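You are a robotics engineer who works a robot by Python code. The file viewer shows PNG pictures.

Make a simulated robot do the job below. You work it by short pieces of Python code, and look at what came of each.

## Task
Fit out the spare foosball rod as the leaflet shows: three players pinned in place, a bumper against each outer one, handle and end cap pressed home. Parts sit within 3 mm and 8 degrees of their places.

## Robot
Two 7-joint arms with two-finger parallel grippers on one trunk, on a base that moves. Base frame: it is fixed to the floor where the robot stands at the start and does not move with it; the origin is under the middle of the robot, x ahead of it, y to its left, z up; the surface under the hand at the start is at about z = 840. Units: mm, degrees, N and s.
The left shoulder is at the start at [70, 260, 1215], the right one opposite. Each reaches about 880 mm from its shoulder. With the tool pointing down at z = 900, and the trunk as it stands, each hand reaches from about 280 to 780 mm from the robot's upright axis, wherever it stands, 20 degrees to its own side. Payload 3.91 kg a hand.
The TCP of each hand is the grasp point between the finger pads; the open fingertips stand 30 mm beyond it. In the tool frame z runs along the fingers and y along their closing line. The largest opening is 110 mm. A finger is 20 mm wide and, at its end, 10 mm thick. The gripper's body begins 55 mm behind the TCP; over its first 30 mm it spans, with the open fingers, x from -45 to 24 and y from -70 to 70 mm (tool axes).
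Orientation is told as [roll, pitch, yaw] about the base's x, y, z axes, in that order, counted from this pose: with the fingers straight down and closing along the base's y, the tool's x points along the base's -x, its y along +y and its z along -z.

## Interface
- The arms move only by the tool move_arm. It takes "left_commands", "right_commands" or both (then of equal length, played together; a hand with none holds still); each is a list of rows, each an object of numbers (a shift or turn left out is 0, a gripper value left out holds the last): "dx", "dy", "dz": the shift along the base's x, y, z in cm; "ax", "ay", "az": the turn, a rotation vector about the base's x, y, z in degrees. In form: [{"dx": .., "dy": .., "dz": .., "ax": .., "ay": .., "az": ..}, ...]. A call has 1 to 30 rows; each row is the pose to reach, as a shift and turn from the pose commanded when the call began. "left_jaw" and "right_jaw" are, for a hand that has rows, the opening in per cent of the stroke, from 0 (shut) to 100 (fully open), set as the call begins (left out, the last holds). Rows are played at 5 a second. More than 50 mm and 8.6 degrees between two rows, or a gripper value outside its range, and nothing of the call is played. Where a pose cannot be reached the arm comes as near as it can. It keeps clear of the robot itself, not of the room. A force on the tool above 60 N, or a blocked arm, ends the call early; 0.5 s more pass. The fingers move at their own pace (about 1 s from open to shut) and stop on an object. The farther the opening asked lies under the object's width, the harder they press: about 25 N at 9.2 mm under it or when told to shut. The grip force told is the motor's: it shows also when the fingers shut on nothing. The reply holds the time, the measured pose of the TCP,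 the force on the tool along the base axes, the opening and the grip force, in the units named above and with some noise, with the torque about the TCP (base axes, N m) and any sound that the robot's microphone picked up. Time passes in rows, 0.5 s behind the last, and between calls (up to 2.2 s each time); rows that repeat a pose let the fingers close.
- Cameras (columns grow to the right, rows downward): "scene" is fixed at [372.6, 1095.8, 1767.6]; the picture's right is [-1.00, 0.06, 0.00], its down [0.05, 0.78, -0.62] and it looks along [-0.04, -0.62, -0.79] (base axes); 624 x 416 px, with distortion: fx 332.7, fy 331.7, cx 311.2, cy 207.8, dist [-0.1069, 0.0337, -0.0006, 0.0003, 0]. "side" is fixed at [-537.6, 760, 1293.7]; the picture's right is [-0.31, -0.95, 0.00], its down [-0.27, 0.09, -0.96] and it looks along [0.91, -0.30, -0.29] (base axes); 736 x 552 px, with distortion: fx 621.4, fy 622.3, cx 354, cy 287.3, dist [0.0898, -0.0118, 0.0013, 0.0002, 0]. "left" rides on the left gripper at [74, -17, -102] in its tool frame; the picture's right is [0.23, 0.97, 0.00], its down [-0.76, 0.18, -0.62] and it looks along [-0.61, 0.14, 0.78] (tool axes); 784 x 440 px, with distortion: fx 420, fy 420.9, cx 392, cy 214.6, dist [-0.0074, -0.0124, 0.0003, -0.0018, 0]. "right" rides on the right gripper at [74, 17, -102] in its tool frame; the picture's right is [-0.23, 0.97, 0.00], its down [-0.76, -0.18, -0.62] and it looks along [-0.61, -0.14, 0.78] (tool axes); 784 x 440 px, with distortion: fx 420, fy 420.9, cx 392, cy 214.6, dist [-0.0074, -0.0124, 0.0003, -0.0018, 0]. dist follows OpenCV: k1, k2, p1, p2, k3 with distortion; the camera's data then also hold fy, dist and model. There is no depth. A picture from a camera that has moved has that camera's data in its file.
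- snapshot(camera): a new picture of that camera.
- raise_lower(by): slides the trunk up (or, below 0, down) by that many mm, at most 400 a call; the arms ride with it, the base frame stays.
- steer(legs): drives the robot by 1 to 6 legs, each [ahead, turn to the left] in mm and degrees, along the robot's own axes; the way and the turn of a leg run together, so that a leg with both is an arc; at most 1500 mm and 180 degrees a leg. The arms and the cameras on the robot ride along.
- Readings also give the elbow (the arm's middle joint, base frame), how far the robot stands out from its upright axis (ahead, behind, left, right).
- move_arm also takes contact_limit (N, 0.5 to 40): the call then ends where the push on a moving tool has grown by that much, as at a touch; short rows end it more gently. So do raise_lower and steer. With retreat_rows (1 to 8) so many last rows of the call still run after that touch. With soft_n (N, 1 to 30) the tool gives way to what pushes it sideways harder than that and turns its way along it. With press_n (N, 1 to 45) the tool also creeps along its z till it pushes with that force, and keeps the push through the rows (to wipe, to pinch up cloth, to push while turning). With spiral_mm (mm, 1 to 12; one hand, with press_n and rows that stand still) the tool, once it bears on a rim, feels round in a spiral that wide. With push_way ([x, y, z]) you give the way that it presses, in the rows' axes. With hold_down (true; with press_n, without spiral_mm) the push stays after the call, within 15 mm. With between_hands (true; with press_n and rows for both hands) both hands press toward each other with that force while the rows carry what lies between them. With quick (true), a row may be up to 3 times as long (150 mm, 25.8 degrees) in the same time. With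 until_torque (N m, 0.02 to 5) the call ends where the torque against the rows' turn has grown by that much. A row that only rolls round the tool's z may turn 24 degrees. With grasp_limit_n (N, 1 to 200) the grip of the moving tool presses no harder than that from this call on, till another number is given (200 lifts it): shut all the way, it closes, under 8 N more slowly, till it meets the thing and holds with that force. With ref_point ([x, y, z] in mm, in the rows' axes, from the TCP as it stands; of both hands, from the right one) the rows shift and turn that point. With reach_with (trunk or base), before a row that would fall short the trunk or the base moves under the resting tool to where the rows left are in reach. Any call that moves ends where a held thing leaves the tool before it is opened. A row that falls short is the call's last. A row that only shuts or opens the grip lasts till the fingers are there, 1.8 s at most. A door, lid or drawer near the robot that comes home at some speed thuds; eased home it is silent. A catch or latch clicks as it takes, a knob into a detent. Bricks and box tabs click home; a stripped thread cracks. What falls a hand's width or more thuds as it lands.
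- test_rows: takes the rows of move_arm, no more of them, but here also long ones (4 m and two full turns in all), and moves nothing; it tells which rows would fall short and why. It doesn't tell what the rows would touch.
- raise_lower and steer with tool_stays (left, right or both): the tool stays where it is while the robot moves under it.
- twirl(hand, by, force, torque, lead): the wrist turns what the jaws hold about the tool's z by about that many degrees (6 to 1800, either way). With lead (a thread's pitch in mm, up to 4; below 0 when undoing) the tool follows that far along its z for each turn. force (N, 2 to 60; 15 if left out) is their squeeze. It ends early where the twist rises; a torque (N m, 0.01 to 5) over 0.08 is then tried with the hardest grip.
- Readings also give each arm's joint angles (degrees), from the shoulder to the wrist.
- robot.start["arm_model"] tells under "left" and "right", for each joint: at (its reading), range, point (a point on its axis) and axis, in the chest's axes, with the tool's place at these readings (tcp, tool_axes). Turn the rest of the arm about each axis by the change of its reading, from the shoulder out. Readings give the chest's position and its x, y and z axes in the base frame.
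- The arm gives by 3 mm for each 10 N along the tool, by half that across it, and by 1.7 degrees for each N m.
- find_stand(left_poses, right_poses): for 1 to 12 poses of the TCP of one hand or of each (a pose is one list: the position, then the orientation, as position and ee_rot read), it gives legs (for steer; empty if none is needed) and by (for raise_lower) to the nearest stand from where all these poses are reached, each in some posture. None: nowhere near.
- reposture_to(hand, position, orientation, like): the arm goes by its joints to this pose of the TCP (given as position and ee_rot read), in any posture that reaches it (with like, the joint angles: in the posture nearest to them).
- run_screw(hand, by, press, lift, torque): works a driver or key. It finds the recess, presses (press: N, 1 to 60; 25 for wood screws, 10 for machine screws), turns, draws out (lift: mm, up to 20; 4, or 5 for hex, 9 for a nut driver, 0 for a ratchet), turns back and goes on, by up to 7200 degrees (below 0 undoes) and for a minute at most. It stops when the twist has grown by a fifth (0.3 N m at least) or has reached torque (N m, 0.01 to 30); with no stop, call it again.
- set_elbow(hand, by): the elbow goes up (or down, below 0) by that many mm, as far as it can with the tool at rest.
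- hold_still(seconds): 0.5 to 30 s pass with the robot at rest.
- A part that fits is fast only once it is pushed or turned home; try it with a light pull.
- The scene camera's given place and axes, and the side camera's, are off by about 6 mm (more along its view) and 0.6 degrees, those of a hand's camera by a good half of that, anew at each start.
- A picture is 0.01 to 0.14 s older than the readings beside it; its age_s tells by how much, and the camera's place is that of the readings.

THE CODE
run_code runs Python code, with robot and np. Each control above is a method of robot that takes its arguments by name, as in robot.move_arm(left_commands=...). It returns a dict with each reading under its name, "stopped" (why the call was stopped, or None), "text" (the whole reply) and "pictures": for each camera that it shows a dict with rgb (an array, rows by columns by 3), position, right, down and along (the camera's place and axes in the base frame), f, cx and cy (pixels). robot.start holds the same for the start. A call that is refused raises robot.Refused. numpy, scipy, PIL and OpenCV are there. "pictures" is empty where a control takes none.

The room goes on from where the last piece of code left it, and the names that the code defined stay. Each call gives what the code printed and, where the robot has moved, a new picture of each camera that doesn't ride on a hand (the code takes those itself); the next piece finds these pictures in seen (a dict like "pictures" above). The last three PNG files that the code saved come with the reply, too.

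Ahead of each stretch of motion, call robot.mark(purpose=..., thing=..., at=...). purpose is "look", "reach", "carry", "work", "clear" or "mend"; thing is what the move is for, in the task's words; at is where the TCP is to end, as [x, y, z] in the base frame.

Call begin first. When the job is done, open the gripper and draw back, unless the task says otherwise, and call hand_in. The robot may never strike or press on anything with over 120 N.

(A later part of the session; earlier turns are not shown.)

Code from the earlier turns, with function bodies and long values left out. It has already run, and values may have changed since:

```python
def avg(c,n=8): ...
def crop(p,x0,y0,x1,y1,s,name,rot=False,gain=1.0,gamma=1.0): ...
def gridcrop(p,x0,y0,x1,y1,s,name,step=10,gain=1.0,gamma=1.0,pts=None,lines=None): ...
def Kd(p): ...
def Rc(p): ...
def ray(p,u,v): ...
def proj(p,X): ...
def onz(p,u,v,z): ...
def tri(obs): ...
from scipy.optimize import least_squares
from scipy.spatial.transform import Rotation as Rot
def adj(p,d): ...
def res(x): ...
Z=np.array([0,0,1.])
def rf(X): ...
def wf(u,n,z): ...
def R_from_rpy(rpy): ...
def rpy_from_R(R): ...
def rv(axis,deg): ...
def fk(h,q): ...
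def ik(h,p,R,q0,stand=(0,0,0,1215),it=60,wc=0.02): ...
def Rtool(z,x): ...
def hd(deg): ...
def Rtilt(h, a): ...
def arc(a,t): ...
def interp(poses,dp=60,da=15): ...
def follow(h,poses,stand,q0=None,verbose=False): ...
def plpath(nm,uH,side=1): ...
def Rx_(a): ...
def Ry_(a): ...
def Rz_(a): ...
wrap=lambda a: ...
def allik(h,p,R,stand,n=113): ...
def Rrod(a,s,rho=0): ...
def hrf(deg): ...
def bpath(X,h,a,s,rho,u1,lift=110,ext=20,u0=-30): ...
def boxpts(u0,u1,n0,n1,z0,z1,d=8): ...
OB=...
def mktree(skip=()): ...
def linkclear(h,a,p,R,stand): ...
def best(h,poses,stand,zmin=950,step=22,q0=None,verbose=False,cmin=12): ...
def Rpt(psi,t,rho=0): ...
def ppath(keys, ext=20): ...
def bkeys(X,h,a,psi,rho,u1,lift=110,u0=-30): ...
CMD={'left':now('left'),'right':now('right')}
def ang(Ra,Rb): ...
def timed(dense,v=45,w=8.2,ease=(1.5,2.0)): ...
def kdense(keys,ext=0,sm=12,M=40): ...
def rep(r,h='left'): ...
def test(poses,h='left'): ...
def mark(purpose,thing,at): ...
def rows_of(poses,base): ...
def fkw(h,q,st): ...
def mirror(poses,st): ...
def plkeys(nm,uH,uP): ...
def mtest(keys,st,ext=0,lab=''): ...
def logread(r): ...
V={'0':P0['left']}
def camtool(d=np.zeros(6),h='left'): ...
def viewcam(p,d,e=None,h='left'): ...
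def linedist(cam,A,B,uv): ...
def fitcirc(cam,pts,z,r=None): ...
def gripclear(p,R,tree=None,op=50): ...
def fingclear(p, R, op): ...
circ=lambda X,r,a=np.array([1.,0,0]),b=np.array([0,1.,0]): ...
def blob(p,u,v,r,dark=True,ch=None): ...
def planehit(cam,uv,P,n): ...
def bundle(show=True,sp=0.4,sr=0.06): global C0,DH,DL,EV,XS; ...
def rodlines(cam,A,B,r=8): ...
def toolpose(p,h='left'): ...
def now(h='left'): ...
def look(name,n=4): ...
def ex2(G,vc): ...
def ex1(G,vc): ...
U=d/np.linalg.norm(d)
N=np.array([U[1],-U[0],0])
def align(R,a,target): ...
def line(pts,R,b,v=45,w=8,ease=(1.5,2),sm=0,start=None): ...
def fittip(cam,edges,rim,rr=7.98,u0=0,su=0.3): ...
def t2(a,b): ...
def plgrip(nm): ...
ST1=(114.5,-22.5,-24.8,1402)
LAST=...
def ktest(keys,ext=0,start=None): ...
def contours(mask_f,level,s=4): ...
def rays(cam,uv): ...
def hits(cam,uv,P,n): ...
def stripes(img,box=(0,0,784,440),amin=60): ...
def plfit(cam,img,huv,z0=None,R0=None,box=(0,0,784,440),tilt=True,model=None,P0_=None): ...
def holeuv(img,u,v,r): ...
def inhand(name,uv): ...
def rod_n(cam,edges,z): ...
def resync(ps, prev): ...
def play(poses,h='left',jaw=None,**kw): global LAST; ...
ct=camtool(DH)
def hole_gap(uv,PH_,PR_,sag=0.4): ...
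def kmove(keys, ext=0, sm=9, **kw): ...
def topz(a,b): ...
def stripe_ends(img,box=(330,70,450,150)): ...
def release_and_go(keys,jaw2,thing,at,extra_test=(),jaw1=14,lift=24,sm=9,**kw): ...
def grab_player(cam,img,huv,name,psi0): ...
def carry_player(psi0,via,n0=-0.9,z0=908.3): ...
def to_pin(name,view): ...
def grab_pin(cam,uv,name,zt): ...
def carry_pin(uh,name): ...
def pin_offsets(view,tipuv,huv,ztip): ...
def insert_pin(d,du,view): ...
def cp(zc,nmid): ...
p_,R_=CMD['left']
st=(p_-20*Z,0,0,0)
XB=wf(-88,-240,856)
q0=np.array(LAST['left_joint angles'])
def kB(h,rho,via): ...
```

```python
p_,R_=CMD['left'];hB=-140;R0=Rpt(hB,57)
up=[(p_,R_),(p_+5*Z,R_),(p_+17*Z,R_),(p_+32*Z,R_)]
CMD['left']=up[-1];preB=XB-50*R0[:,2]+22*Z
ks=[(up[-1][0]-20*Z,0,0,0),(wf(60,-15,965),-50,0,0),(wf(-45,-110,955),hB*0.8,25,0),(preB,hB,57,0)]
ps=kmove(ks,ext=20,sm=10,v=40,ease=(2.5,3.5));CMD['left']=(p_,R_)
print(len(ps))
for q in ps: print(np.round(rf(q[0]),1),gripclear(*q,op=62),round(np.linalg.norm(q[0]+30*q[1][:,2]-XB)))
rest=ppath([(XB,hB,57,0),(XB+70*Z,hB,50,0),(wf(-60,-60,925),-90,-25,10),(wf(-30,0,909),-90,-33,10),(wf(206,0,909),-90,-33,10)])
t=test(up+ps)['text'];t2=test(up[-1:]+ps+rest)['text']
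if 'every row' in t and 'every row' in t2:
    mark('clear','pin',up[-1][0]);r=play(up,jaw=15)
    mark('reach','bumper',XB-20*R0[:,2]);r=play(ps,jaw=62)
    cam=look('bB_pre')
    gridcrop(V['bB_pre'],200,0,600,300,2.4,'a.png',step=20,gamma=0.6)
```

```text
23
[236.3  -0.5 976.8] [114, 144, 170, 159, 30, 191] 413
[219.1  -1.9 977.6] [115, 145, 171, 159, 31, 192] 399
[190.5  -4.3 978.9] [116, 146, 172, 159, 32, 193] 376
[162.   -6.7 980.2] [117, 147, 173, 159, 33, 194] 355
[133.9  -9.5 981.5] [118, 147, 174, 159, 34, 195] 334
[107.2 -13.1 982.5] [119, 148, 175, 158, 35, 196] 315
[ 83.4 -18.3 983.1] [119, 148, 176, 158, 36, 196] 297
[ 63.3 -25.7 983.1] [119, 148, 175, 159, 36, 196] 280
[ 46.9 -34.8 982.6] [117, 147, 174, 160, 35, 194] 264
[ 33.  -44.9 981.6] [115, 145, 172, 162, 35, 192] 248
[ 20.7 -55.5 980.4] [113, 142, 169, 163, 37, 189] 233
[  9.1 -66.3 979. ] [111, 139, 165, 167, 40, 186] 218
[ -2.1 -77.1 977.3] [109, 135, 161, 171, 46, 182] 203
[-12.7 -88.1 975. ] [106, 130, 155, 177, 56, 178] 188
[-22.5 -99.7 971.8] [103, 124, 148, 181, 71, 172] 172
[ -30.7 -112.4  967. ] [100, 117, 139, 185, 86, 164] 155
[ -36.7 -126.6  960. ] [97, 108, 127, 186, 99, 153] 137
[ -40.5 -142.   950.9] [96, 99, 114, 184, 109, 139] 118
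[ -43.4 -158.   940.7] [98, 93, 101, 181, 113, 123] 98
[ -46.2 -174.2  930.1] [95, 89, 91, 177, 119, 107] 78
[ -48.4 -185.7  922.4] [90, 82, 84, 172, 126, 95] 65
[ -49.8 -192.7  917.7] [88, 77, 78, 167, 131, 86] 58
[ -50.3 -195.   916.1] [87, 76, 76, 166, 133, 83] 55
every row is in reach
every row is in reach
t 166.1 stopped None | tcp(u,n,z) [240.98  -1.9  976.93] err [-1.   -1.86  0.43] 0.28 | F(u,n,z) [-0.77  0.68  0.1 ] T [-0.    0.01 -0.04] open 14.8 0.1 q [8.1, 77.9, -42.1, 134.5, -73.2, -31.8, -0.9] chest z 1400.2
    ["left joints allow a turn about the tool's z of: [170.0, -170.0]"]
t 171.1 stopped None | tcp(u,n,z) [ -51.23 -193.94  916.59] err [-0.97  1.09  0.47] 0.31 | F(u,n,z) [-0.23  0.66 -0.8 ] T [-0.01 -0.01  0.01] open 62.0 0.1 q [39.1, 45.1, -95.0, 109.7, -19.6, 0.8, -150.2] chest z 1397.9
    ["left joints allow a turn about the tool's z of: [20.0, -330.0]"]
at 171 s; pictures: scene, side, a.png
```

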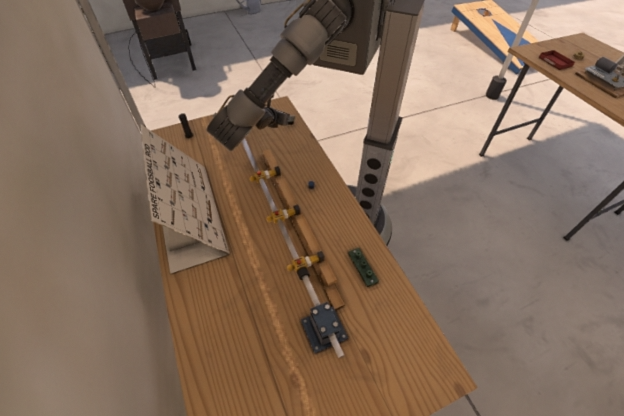

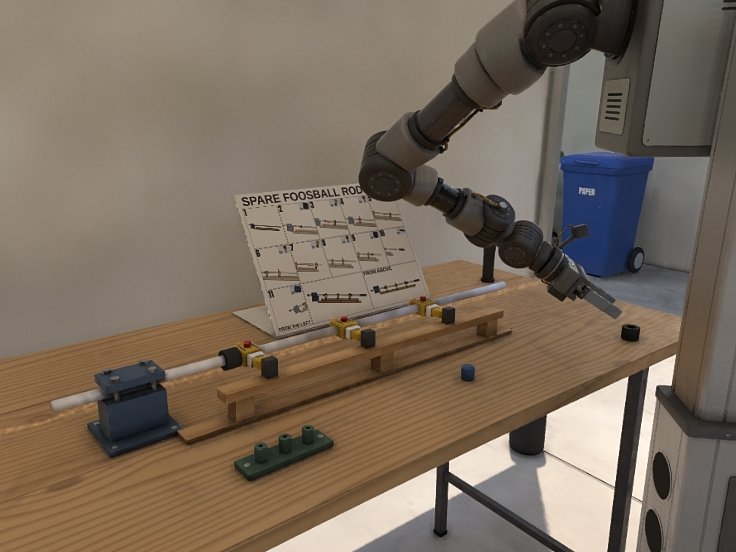

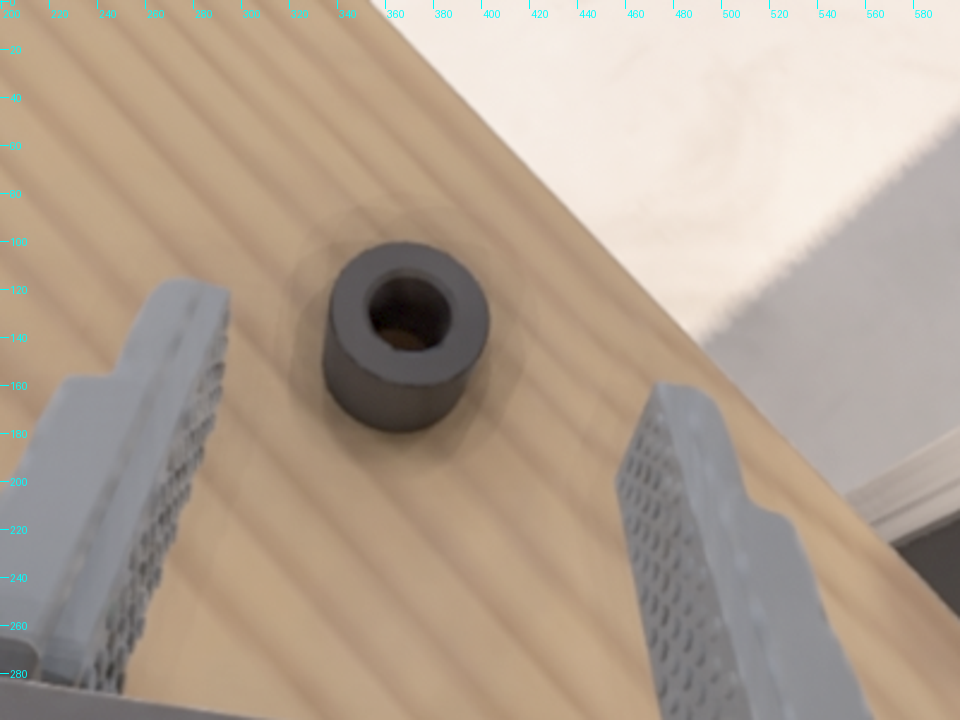

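```python
img=V['bB_pre'];a=img['rgb'].astype(float)
f=(a[...,0]-a[...,2]);m=np.full(f.shape,60.);m[90:190,325:415]=f[90:190,325:415]
cs=[c for c,ar in contours(-m,-22) if ar>1500];c=cs[0];print(len(cs),len(c))
def cylres(cam,pts,P,ax,r,h):
    # signed pixel distance from silhouette of cylinder (top centre P, axis ax up)
    import cv2
    e1=np.cross(ax,[0.3,0.5,0.81]);e1/=np.linalg.norm(e1);e2=np.cross(ax,e1);t=np.linspace(0,2*np.pi,240,endpoint=False)
    C=r*(np.cos(t)[:,None]*e1+np.sin(t)[:,None]*e2);q=proj(cam,np.vstack([P+C,P-h*ax+C]))
    from scipy.spatial import ConvexHull
    H=ConvexHull(q);return (np.asarray(pts)@H.equations[:,:2].T+H.equations[:,2]).max(1),q[H.vertices]
s=least_squares(lambda x:cylres(cam,c[::2],np.r_[x[:2],x[2]],Z,15.8,23)[0],np.r_[XB[:2],862.],loss='soft_l1',diff_step=1e-4)
print(rf(s.x),np.std(s.fun))
s2=least_squares(lambda x:cylres(cam,c[::2],np.r_[x[:2],862],Z,x[2],23)[0],np.r_[XB[:2],15.8],loss='soft_l1',diff_step=1e-4)
print(rf(np.r_[s2.x[:2],862]),s2.x[2],np.std(s2.fun))
Xt=np.r_[s2.x[:2],862]
gridcrop(img,320,90,420,190,8,'a.png',step=10,gamma=0.6,lines=[proj(cam,circ(Xt,15.8)),proj(cam,circ(Xt,8.6)),proj(cam,circ(Xt-23*Z,15.8))])
```

```text
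1 873
[ -90.81 -236.48  863.27] 0.27649496096274034
[ -91.2  -237.07  862.  ] 15.919803192273388 0.29594142625402026
at 171 s; pictures: a.png
```

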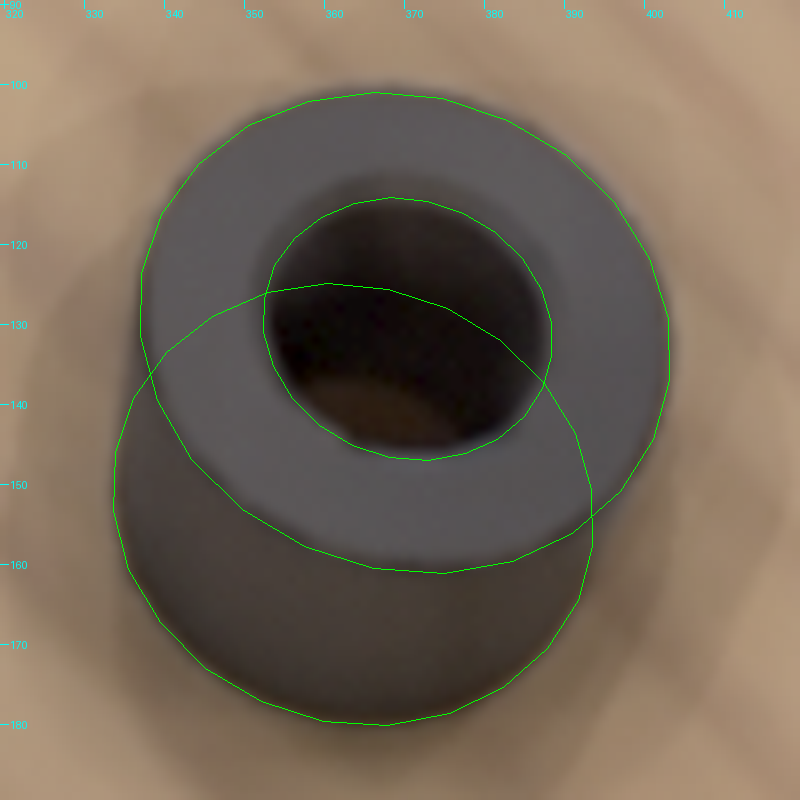

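```python
Xg=wf(-91.0,-236.8,857.0);p_,R_=now();off=(CMD['left'][0]-p_)*[1,1,0];Xg=Xg+0.6*off
R0=Rpt(hB,57);b=np.array([0,0,20.])
ps=line([Xg-22*R0[:,2]+6*Z,Xg],R0,b,v=14,sm=6,ease=(1.5,2.5))
print([np.round(rf(q[0]+20*q[1][:,2]),1) for q in ps])
r=play(ps)
cam=look('bB_at')
if not r['stopped'] and np.linalg.norm(r['left_ft_force'])<4:
    r=play([ps[-1]],jaw=0)
    cam=look('bB_in')
    gridcrop(V['bB_in'],280,80,500,280,4.5,'a.png',step=20,gamma=0.6)
```

```text
[array([ -62.9, -209.6,  901.9]), array([ -68.7, -214.6,  892.1]), array([ -74.4, -219.7,  882.3]), array([ -80.1, -225.3,  872.8]), array([ -85.8, -232. ,  864. ]), array([ -89.3, -236.1,  858.7]), array([ -90.4, -237.5,  857. ])]
t 172.7 stopped None | tcp(u,n,z) [ -80.54 -225.19  869.25] err [-0.9  -0.58  1.36] 0.33 | F(u,n,z) [-1.07 -0.59  0.6 ] T [ 0.02  0.02 -0.02] open 62.0 0.1 q [36.3, 36.4, -97.0, 99.5, -16.2, 1.4, -152.6] chest z 1400.4
    ["left joints allow a turn about the tool's z of: [20.0, -350.0]"]
t 173.5 stopped None | tcp(u,n,z) [ -80.8  -225.35  868.95] err [-1.16 -0.75  1.06] 0.13 | F(u,n,z) [ 0.32 -0.31 -0.1 ] T [0.01 0.   0.01] open 30.3 25.4 q [36.3, 36.3, -97.0, 99.4, -16.2, 1.4, -152.6] chest z 1400.4
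    ["left joints allow a turn about the tool's z of: [20.0, -350.0]"]
at 174 s; pictures: scene, side, a.png
```

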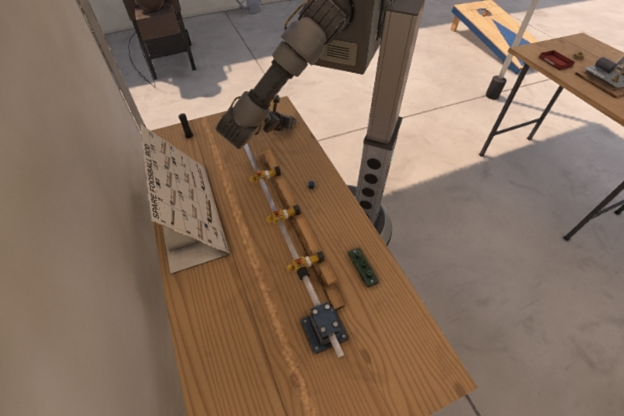

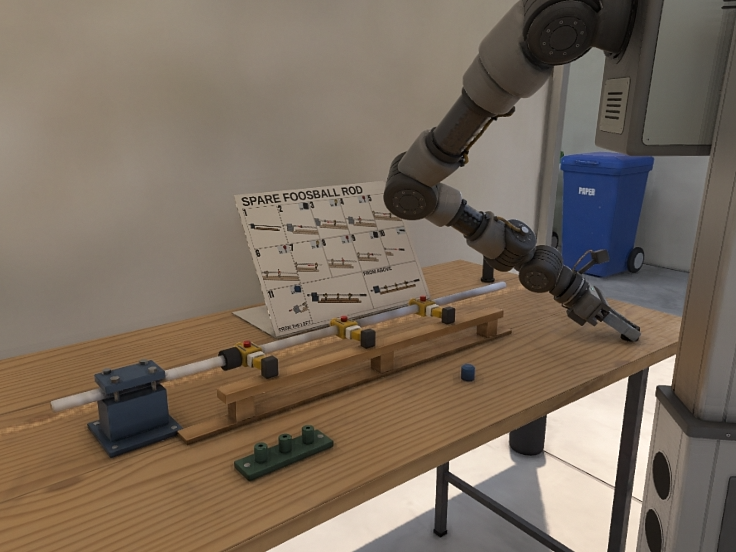

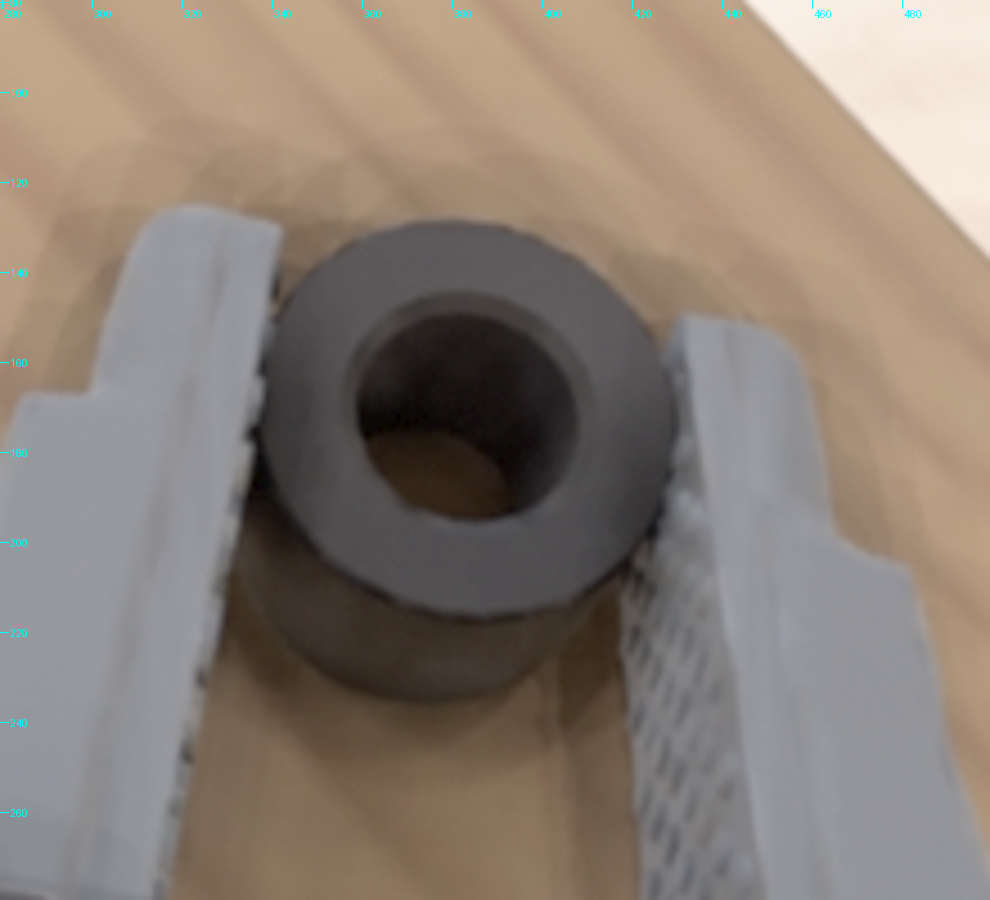

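```python
cp_=lambda L,x0,y0,s:np.array([(x0+x/s-0.5,y0+y/s-0.5) for x,y in L])
rim=cp_([(445,219),(560,250),(640,320),(672,410),(655,520),(590,587),(480,615),(380,595),(300,530),(262,430),(275,335),(340,252)],280,80,4.5)
bot=cp_([(425,702),(330,682),(520,678)],280,80,4.5)
p_,R_=toolpose(V['bB_in']);aB=R_.T@Z
def fb(x,ax=None):
    P=x[:3];a_=aB if ax is None else ax
    r1=[np.linalg.norm(planehit(ct,q,P,a_)-P)-15.6 for q in rim]
    r2=[np.linalg.norm(planehit(ct,q,P-x[3]*a_,a_)-(P-x[3]*a_))-15.8 for q in bot]
    return np.r_[r1,r2,(x[3]-23.5)/3]
s=least_squares(fb,[4.7,0.4,16.2,23]);print(s.x,np.round(s.fun,2),aB,rf(p_+R_@s.x[:3]))
TB=s.x[:3]
e1=np.array([0,1.,0]);e2=np.cross(aB,e1)
gridcrop(V['bB_in'],320,110,440,250,7,'a.png',step=20,gamma=0.6,lines=[proj(ct,circ(TB,15.6,e1,e2)),proj(ct,circ(TB,9.6,e1,e2)),proj(ct,circ(TB-s.x[3]*aB,15.8,e1,e2)),proj(ct,circ(TB-(s.x[3]-1)*aB,8.4,e1,e2))])
```

```text
[ 4.32  0.2  17.04 23.75] [ 0.23  0.01  0.09 -0.18  0.03 -0.01 -0.1   0.22  0.18 -0.24 -0.33  0.02 -0.17  0.29 -0.1   0.08] [ 0.84  0.   -0.55] [ -91.31 -238.24  863.27]
at 174 s; pictures: a.png
```

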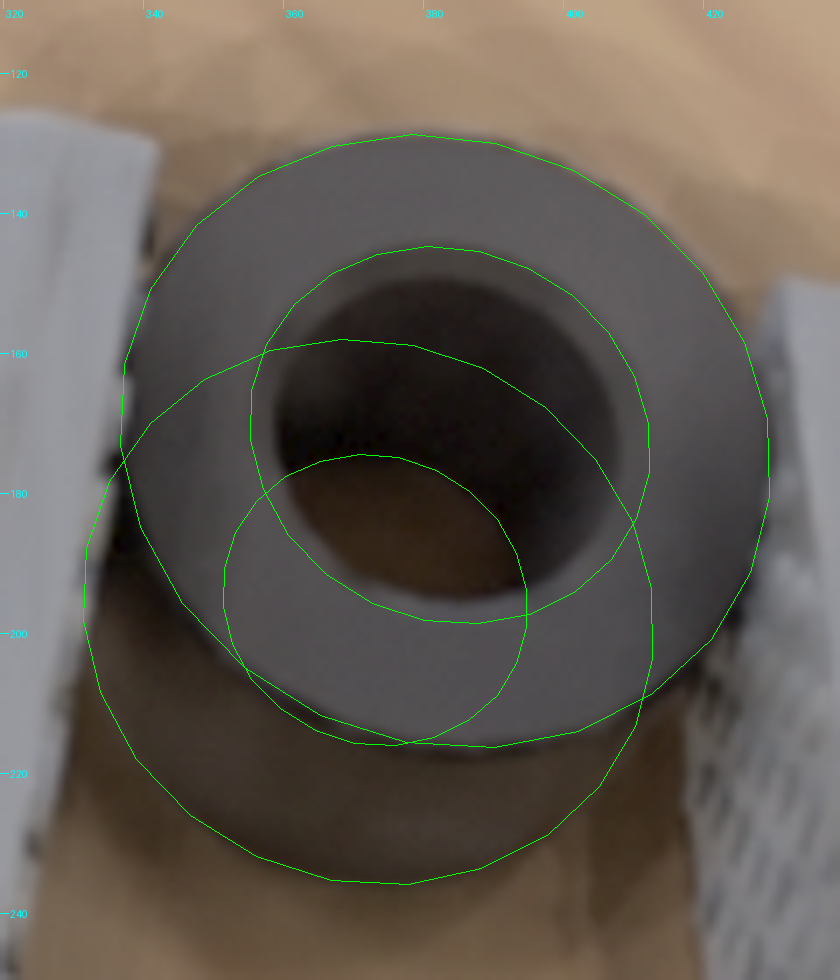

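```python
LB=TB-23.7*aB
RB=align(Rpt(-90,-33,8),aB,-U);print(ang(RB,Rpt(-90,-33,8)))
endp=wf(-14,-0.9,908.2)-RB@LB
p_,R_=CMD['left'];g0=p_+20*R_[:,2];ge=endp+20*RB[:,2]
ks=[(g0,hB,57,0),(g0+45*Z,hB+2,53,0),(wf(-85,-130,925),-108,12,4),(ge-32*U+2*Z-6*N,-90,-31,8),(ge,-90,-33,8)]
D=kdense(ks,20,sm=10);n=len(D);dR=Rot.from_matrix(RB@D[-1][1].T).as_rotvec()
D=[(p+(endp-D[-1][0])*i/(n-1),Rot.from_rotvec(dR*i/(n-1)).as_matrix()@R) for i,(p,R) in enumerate(D)]
ps=timed(D,v=36,w=7.8,ease=(2.5,3.5));print(len(ps))
for q in ps: print(np.round(rf(q[0]+q[1]@LB),1),gripclear(*q,op=31))
test(ps+[(endp+120*U,RB),(endp+238*U,RB)])
m,path=best('left',ps[::2]+[ps[-1],(endp+238*U,RB)],ST1,q0=np.array(LAST['left_joint angles']),verbose=3);print(m)
```

```text
0.08482127335553774
17
[ -90.1 -237.4  845.4] [110, 98, 86, 172, 174, 43]
[ -89.6 -236.2  866. ] [116, 106, 97, 187, 174, 67]
[ -87.4 -221.5  883.5] [123, 113, 113, 203, 168, 93]
[ -84.9 -204.2  889.9] [127, 119, 121, 209, 160, 106]
[ -82.2 -187.   894.7] [128, 120, 124, 210, 152, 116]
[ -79.4 -169.9  899.1] [125, 119, 129, 209, 146, 126]
[ -76.4 -152.8  903.2] [119, 119, 134, 206, 138, 134]
[ -73.1 -135.4  906.6] [113, 120, 138, 203, 128, 141]
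[ -69.3 -117.2  908.8] [109, 120, 141, 198, 114, 146]
[-65.  -98.2 909.9] [104, 119, 143, 193, 100, 149]
[-60.6 -78.7 910. ] [101, 118, 144, 187, 85, 146]
[-56.1 -59.  909.9] [100, 118, 146, 182, 70, 138]
[-51.5 -39.3 909.7] [101, 120, 149, 179, 58, 130]
[-45.5 -19.6 909.5] [101, 123, 152, 168, 49, 120]
[-34.   -5.6 909. ] [96, 121, 149, 149, 37, 109]
[-19.   -1.9 908.4] [86, 113, 141, 145, 22, 105]
[-14.   -0.9 908.2] [83, 111, 139, 144, 16, 103]
every row is in reach
[ -80. -225.  875.] [  49.   33. -119.  101.    0.    1. -144.   28.] [ 195.   68. 1174.] 65 [110, 98, 86, 172, 172, 43]
[ -79. -198.  922.] [  41.   39.  -91.  116.  -29.  -25. -133.   28.] [ 243.   62. 1165.] 133 [126, 118, 120, 208, 156, 104]
[ -79. -152.  937.] [ 49.  33. -87. 119. -58. -38. -96.  25.] [ 183.   75. 1186.] 173 [119, 119, 134, 206, 134, 134]
[-79. -98. 940.] [  78.   20. -119.  111.  -57.  -19.  -64.   27.] [  57.   92. 1312.] 186 [103, 118, 142, 192, 96, 148]
[-76. -38. 933.] [  83.   10. -128.   89.  -64.    8.  -63.   19.] [   0.   61. 1335.] 187 [101, 120, 149, 179, 57, 130]
[-43.   2. 925.] [  80.    6. -135.   73.  -72.   23.  -72.   12.] [ -17.   41. 1316.] 162 [83, 111, 139, 144, 16, 103]
[ 16.   2. 925.] [  81.   14. -133.   86.  -70.   15.  -67.   14.] [  27.   77. 1321.] 135 [50, 89, 106, 94, 0, 103]
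[105.   2. 925.] [  79.   26. -133.  101.  -70.    4.  -65.   14.] [ 100.  113. 1318.] 115 [39, 89, 79, 37, 0, 103]
[195.   2. 925.] [  78.   38. -135.  110.  -70.   -6.  -66.   12.] [ 178.  132. 1314.] 115 [39, 89, 79, 31, 0, 103]
12
at 174 s; pictures: scene, side
```

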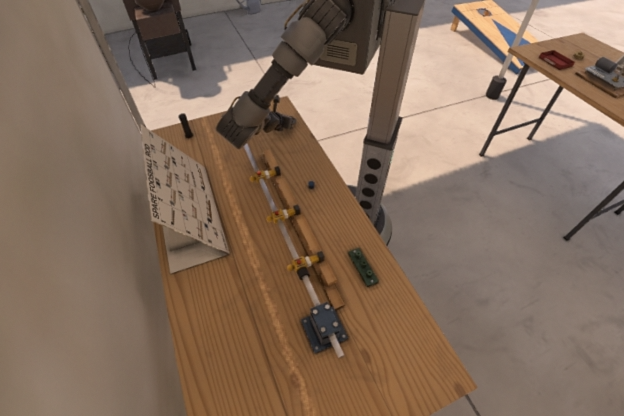

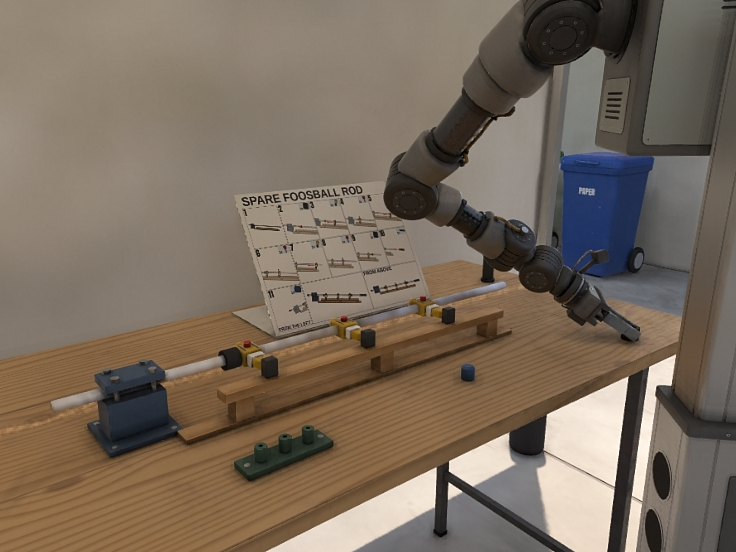

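```python
mark('carry','bumper',endp+237*U);r=play(ps)
cam=look('bB_tip',6)
p_,R_=toolpose(V['bB_tip']);Lw=p_+R_@LB;print('lead face',rf(Lw),(R_@aB)@np.array([U,N,Z]).T)
gridcrop(V['bB_tip'],280,0,500,260,4,'a.png',step=20,gamma=0.7,lines=[proj(ct,circ(TB,15.6,e1,e2))]+rodlines(cam,Lw+14*U,Lw+200*U,8))
```

```text
t 177.4 stopped None | tcp(u,n,z) [-44.66   1.6  924.74] err [-1.28 -0.01  0.1 ] 0.38 | F(u,n,z) [ 0.33 -0.94 -0.6 ] T [-0.02  0.02  0.  ] open 30.3 24.8 q [79.2, 6.2, -132.1, 72.0, -74.5, 20.9, -73.6] chest z 1402.6
    ["left joints allow a turn about the tool's z of: [100.0, -250.0]"]
lead face [-15.21  -0.72 908.39] [-1. -0. -0.]
at 177 s; pictures: scene, side, a.png
```

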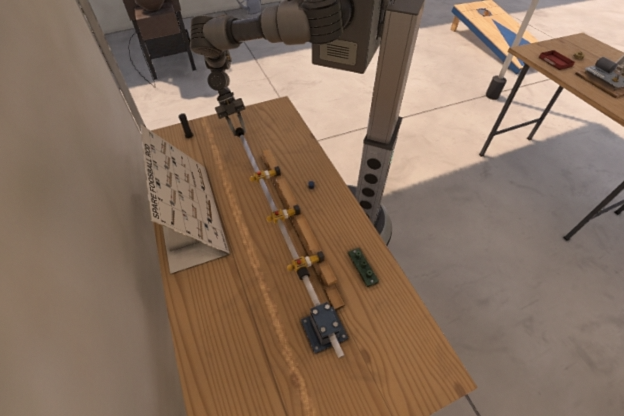

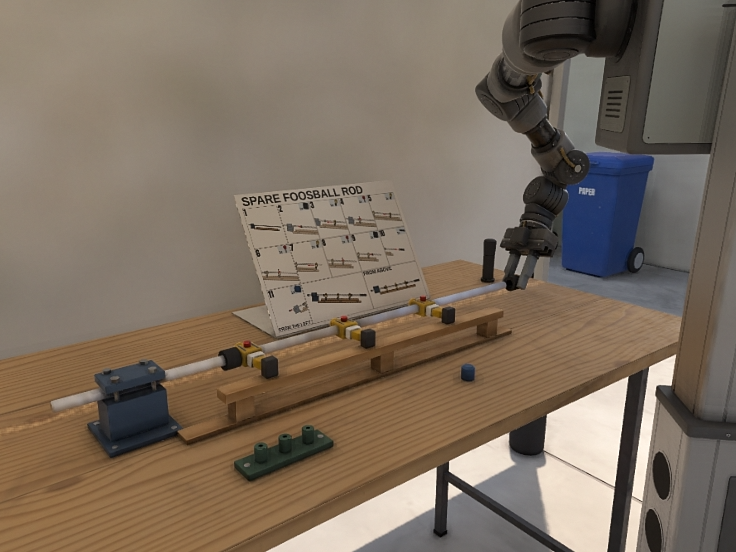

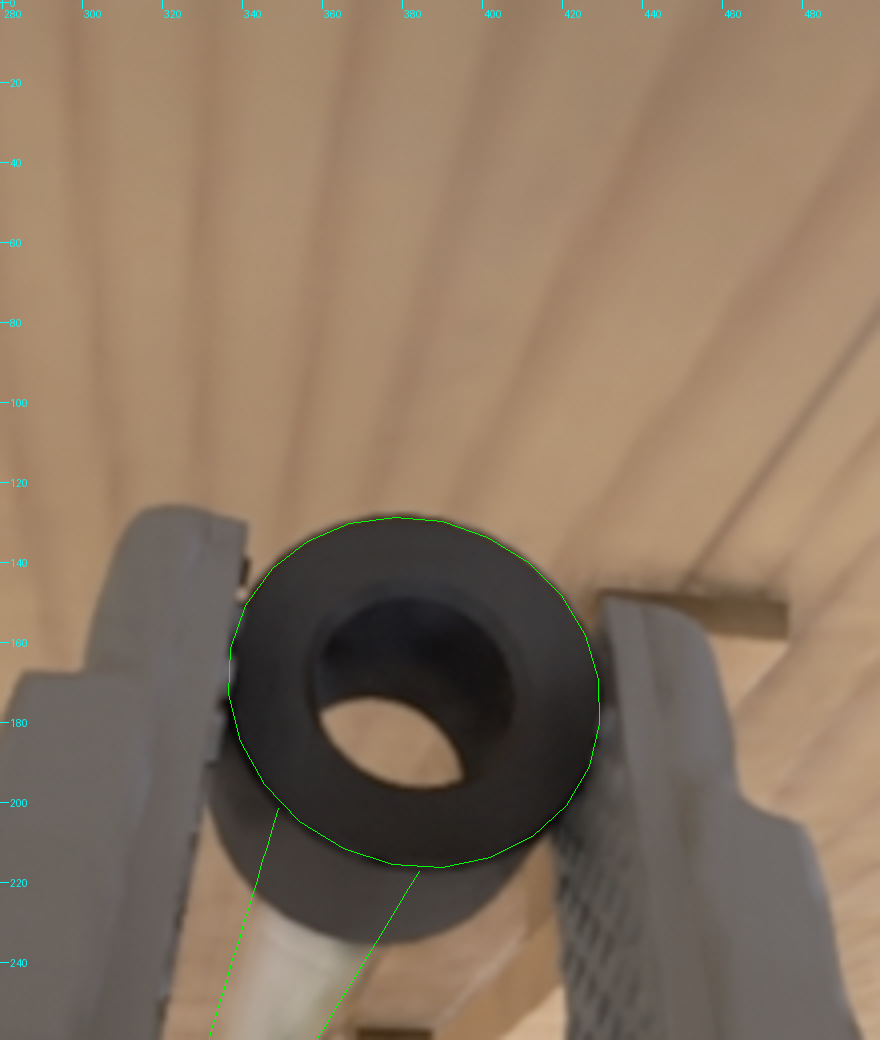

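```python
mark('work','bumper',endp+237*U)
r=play(line([wf(32,-1.1,908.2)],RB,LB,v=4.8,ease=(1,1)),contact_limit=8)
cam=look('bB_on',4)
p_,R_=toolpose(V['bB_on']);Lw=p_+R_@LB;print('lead face',rf(Lw))
gridcrop(V['bB_on'],240,60,520,380,3,'a.png',step=20,gamma=0.7,lines=[proj(ct,circ(TB,15.6,e1,e2))]+rodlines(cam,Lw,Lw+200*U,8))
```

```text
t 179.4 stopped stopped in row 8 (left hand): the force on the tool changed by as much as was asked; the commanded pose now lies on the row's line, as far along as the tool got | tcp(u,n,z) [-25.37   0.79 924.73] err [-0.   -0.74  0.08] 0.32 | F(u,n,z) [-1.61 -0.25  1.3 ] T [ 0.01  0.   -0.03] open 30.3 25.2 q [79.4, 9.4, -131.3, 77.2, -74.0, 18.0, -71.3] chest z 1402.6
    ["left joints allow a turn about the tool's z of: [100.0, -240.0]", "stopped in row 8 (left hand): the force on the tool changed by as much as was asked; the commanded pose now lies on the row's line, as far along as the tool got"]
lead face [  4.03  -1.54 908.3 ]
at 179 s; pictures: scene, side, a.png
```

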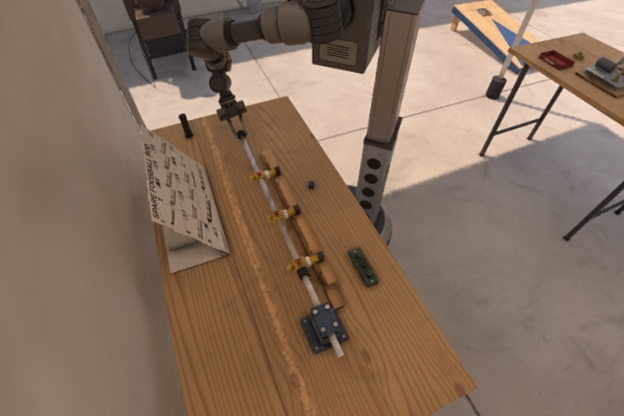

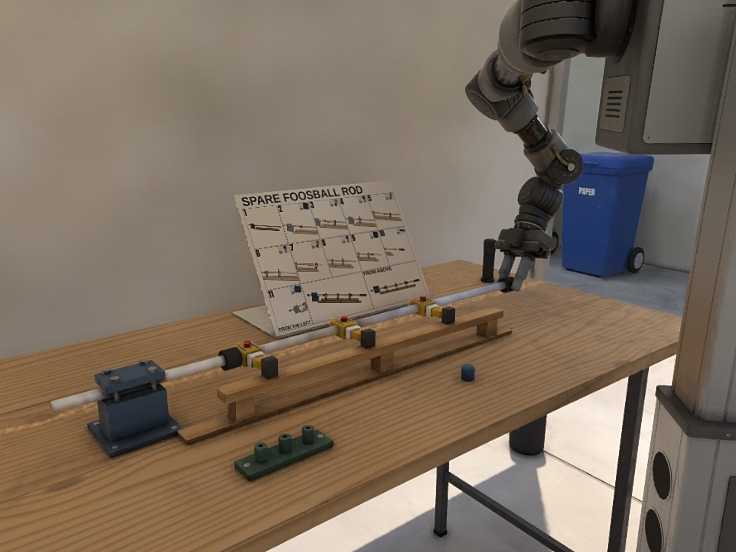

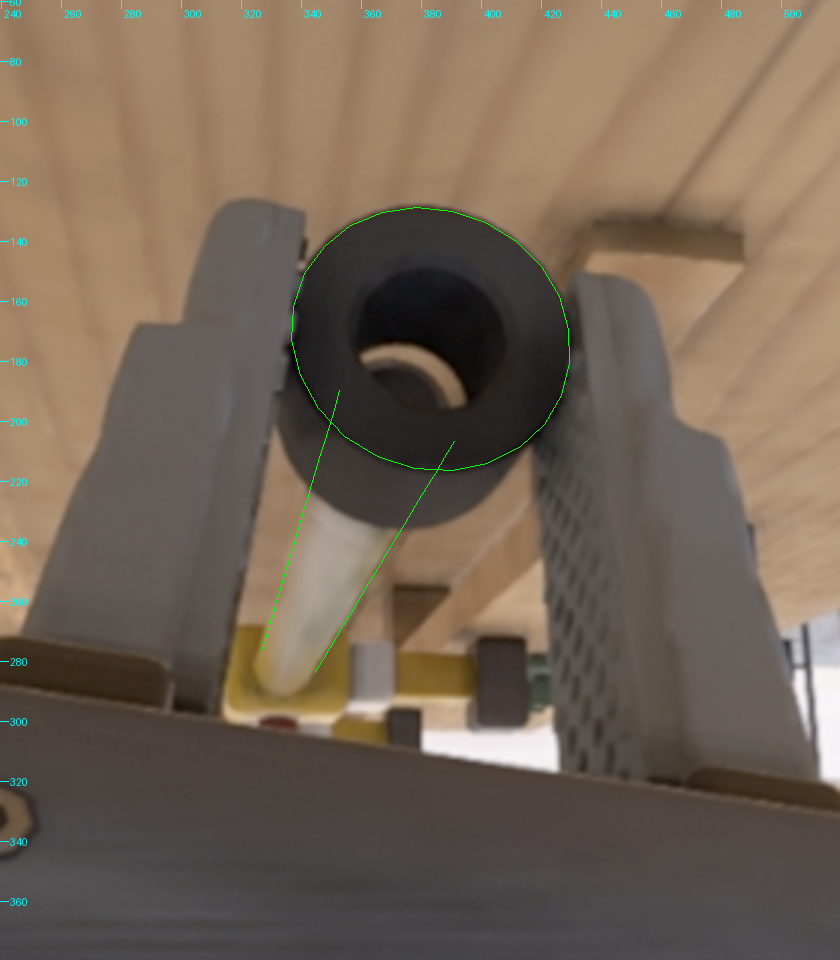

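```python
cam=look('bB_on',10)
def tipcirc(cam,T):
    return [proj(cam,circ(T,5.7,N,Z)),proj(cam,circ(T+2.3*U,8,N,Z))]
gridcrop(V['bB_on'],345,155,410,210,15,'a.png',step=5,gamma=0.55)
T=Lw-3.5*U
gridcrop(V['bB_on'],345,155,410,210,15,'b.png',step=5,gamma=0.55,lines=tipcirc(cam,T)+[proj(ct,circ(LB+1*aB,8.5,e1,e2))])
```

```text
at 179 s; pictures: a.png, b.png
```

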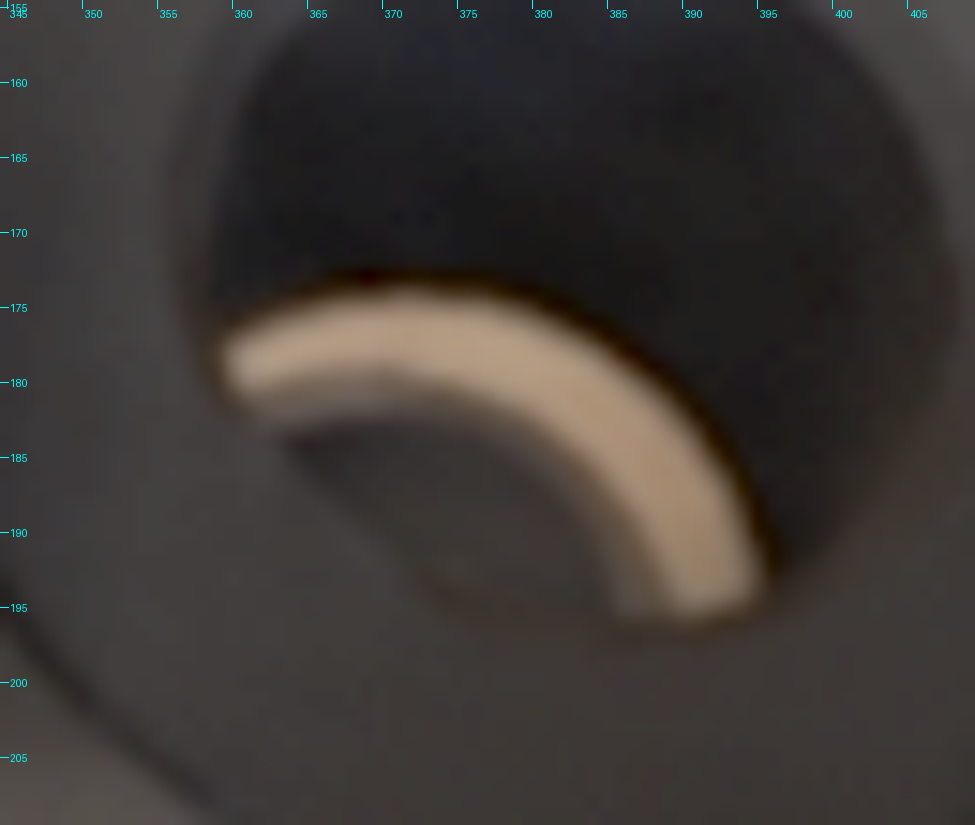

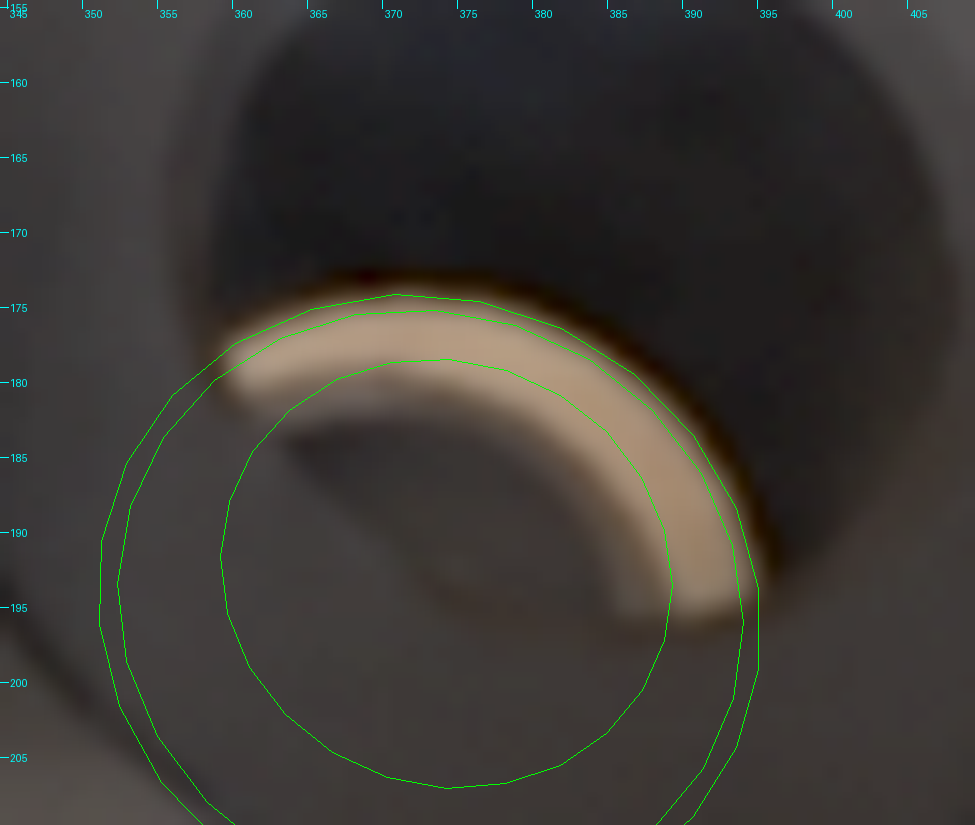

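```python
outer=[(362,180.8),(370,179.3),(378,181.3),(384,185.8),(388,192),(389,195.5)];inner=[(364,183.7),(370,182.6),(377,184),(382,188),(385,193)]
for pfix in (None,1,2,3):
    def f(x):
        p=3.9-np.hypot(x[0],x[1]) if pfix is None else pfix
        T=Lw-p*U+x[0]*N+x[1]*Z
        return [np.linalg.norm(planehit(cam,q,T+2.3*U,U)-T-2.3*U)-8+x[2] for q in outer]+[np.linalg.norm(planehit(cam,q,T,U)-T)-5.7 for q in inner]+[x[2]/3]
    s=least_squares(f,[0.5,1.,0]);print(pfix,s.x,np.round(s.fun,2))
```

```text
None [1.18 1.18 0.2 ] [-0.09  0.11  0.15  0.04 -0.07 -0.16 -0.08 -0.09  0.03 -0.01  0.05  0.07]
1 [0.98 0.67 0.19] [-0.08  0.1   0.14  0.04 -0.07 -0.14 -0.06 -0.1   0.03 -0.01  0.05  0.06]
2 [1.14 1.09 0.2 ] [-0.09  0.11  0.14  0.04 -0.07 -0.15 -0.07 -0.1   0.03 -0.01  0.05  0.07]
3 [1.31 1.5  0.21] [-0.1   0.11  0.15  0.05 -0.07 -0.16 -0.09 -0.09  0.04 -0.01  0.04  0.07]
at 179 s; pictures: none, as the robot has not moved
```

```python
p_,R_=CMD['left'];Lc=p_+R_@LB;print(rf(Lc))
nB,zB=rf(Lc)[1]+1.0,rf(Lc)[2]+1.15
ps=[(wf(rf(Lc)[0]-1,nB,zB)-RB@LB,RB)]
ps+=line([wf(34,nB,zB)],RB,LB,v=4.0,ease=(1.5,1),start=ps[0])
r=play(ps,contact_limit=10)
cam=look('bB_on2',4)
p_,R_=toolpose(V['bB_on2']);Lw=p_+R_@LB;print('lead face',rf(Lw))
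gridcrop(V['bB_on2'],240,60,520,380,3,'a.png',step=20,gamma=0.7,lines=[proj(ct,circ(TB,15.6,e1,e2))]+rodlines(cam,Lw-30*U,Lw+200*U,8))
```

```text
[  4.01  -0.98 908.2 ]
t 181.8 stopped None | tcp(u,n,z) [  5.54   2.2  925.54] err [ 0.92 -0.33 -0.25] 0.34 | F(u,n,z) [-0.52 -1.24  0.1 ] T [ 0.02 -0.05  0.02] open 30.3 24.7 q [79.6, 13.9, -131.0, 83.8, -73.3, 14.6, -69.1] chest z 1402.6
    ["left joints allow a turn about the tool's z of: [110.0, -240.0]"]
lead face [ 34.96  -0.12 909.14]
at 182 s; pictures: scene, side, a.png
```

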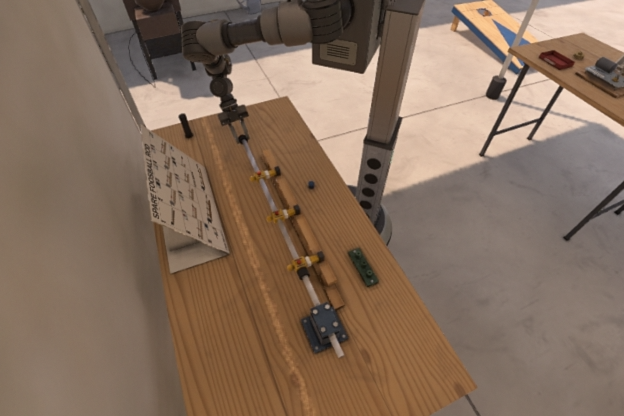

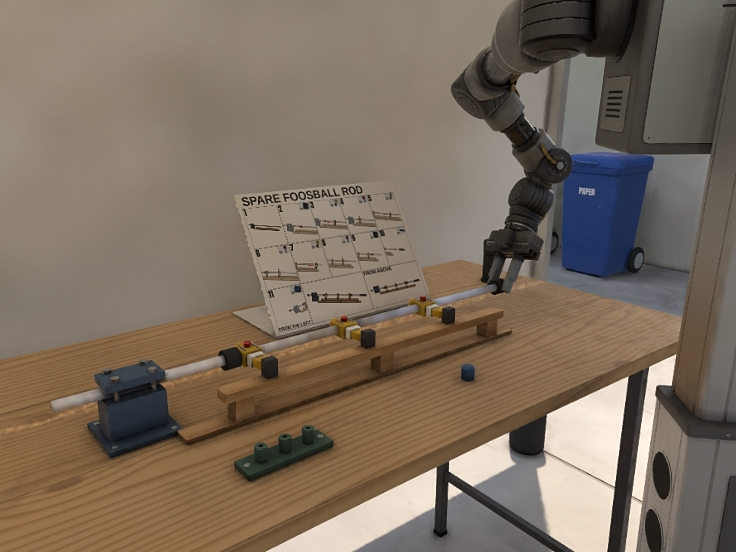

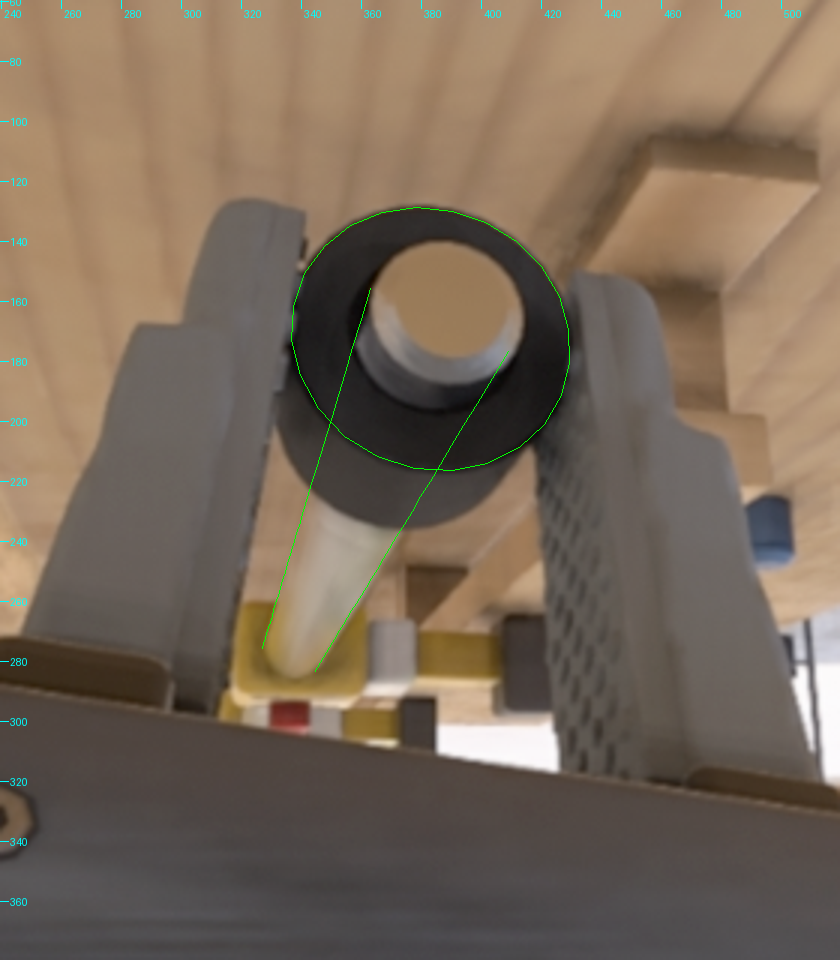

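```python
ps=line([wf(208,nB-0.5,zB+0.1)],RB,LB,v=18,ease=(2.5,2.5))
if 'every row' in test(ps+[(ps[-1][0]+22*U,RB)])['text']:
    r=play(ps)
    F=np.array(r['left_ft_force'])@np.array([U,N,Z]).T
    if not r['stopped'] and np.linalg.norm(F)<6:
        r=play(line([wf(230,nB-0.5+0.12*F[1],zB+0.1+0.12*F[2])],RB,LB,v=3,ease=(1,1)),contact_limit=7)
cam=look('bB_set',6)
p_,R_=toolpose(V['bB_set']);Lw=p_+R_@LB;print('lead face',rf(Lw))
gridcrop(V['bB_set'],240,60,520,380,3,'a.png',step=20,gamma=0.7,lines=[proj(ct,circ(TB,15.6,e1,e2))])
```

```text
every row is in reach
t 184.7 stopped None | tcp(u,n,z) [180.61   2.55 925.52] err [ 2.    0.51 -0.38] 0.31 | F(u,n,z) [-0.11 -0.89 -0.5 ] T [-0.03 -0.02  0.02] open 30.3 24.9 q [77.9, 36.9, -134.1, 108.8, -70.8, -3.8, -65.8] chest z 1400.7
    ["left joints allow a turn about the tool's z of: [110.0, -240.0]"]
t 187.1 stopped stopped in row 9 (left hand): the force on the tool changed by as much as was asked; the commanded pose now lies on the row's line, as far along as the tool got | tcp(u,n,z) [195.89   2.22 925.06] err [-0.    0.26 -0.78] 0.19 | F(u,n,z) [-1.82  0.95  0.2 ] T [ 0.   -0.04  0.  ] open 30.3 24.6 q [77.7, 39.0, -134.7, 110.4, -70.5, -5.7, -66.2] chest z 1400.7
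    ["left joints allow a turn about the tool's z of: [100.0, -240.0]", "stopped in row 9 (left hand): the force on the tool changed by as much as was asked; the commanded pose now lies on the row's line, as far along as the tool got"]
lead face [225.29  -0.39 908.67]
at 187 s; pictures: scene, side, a.png
```

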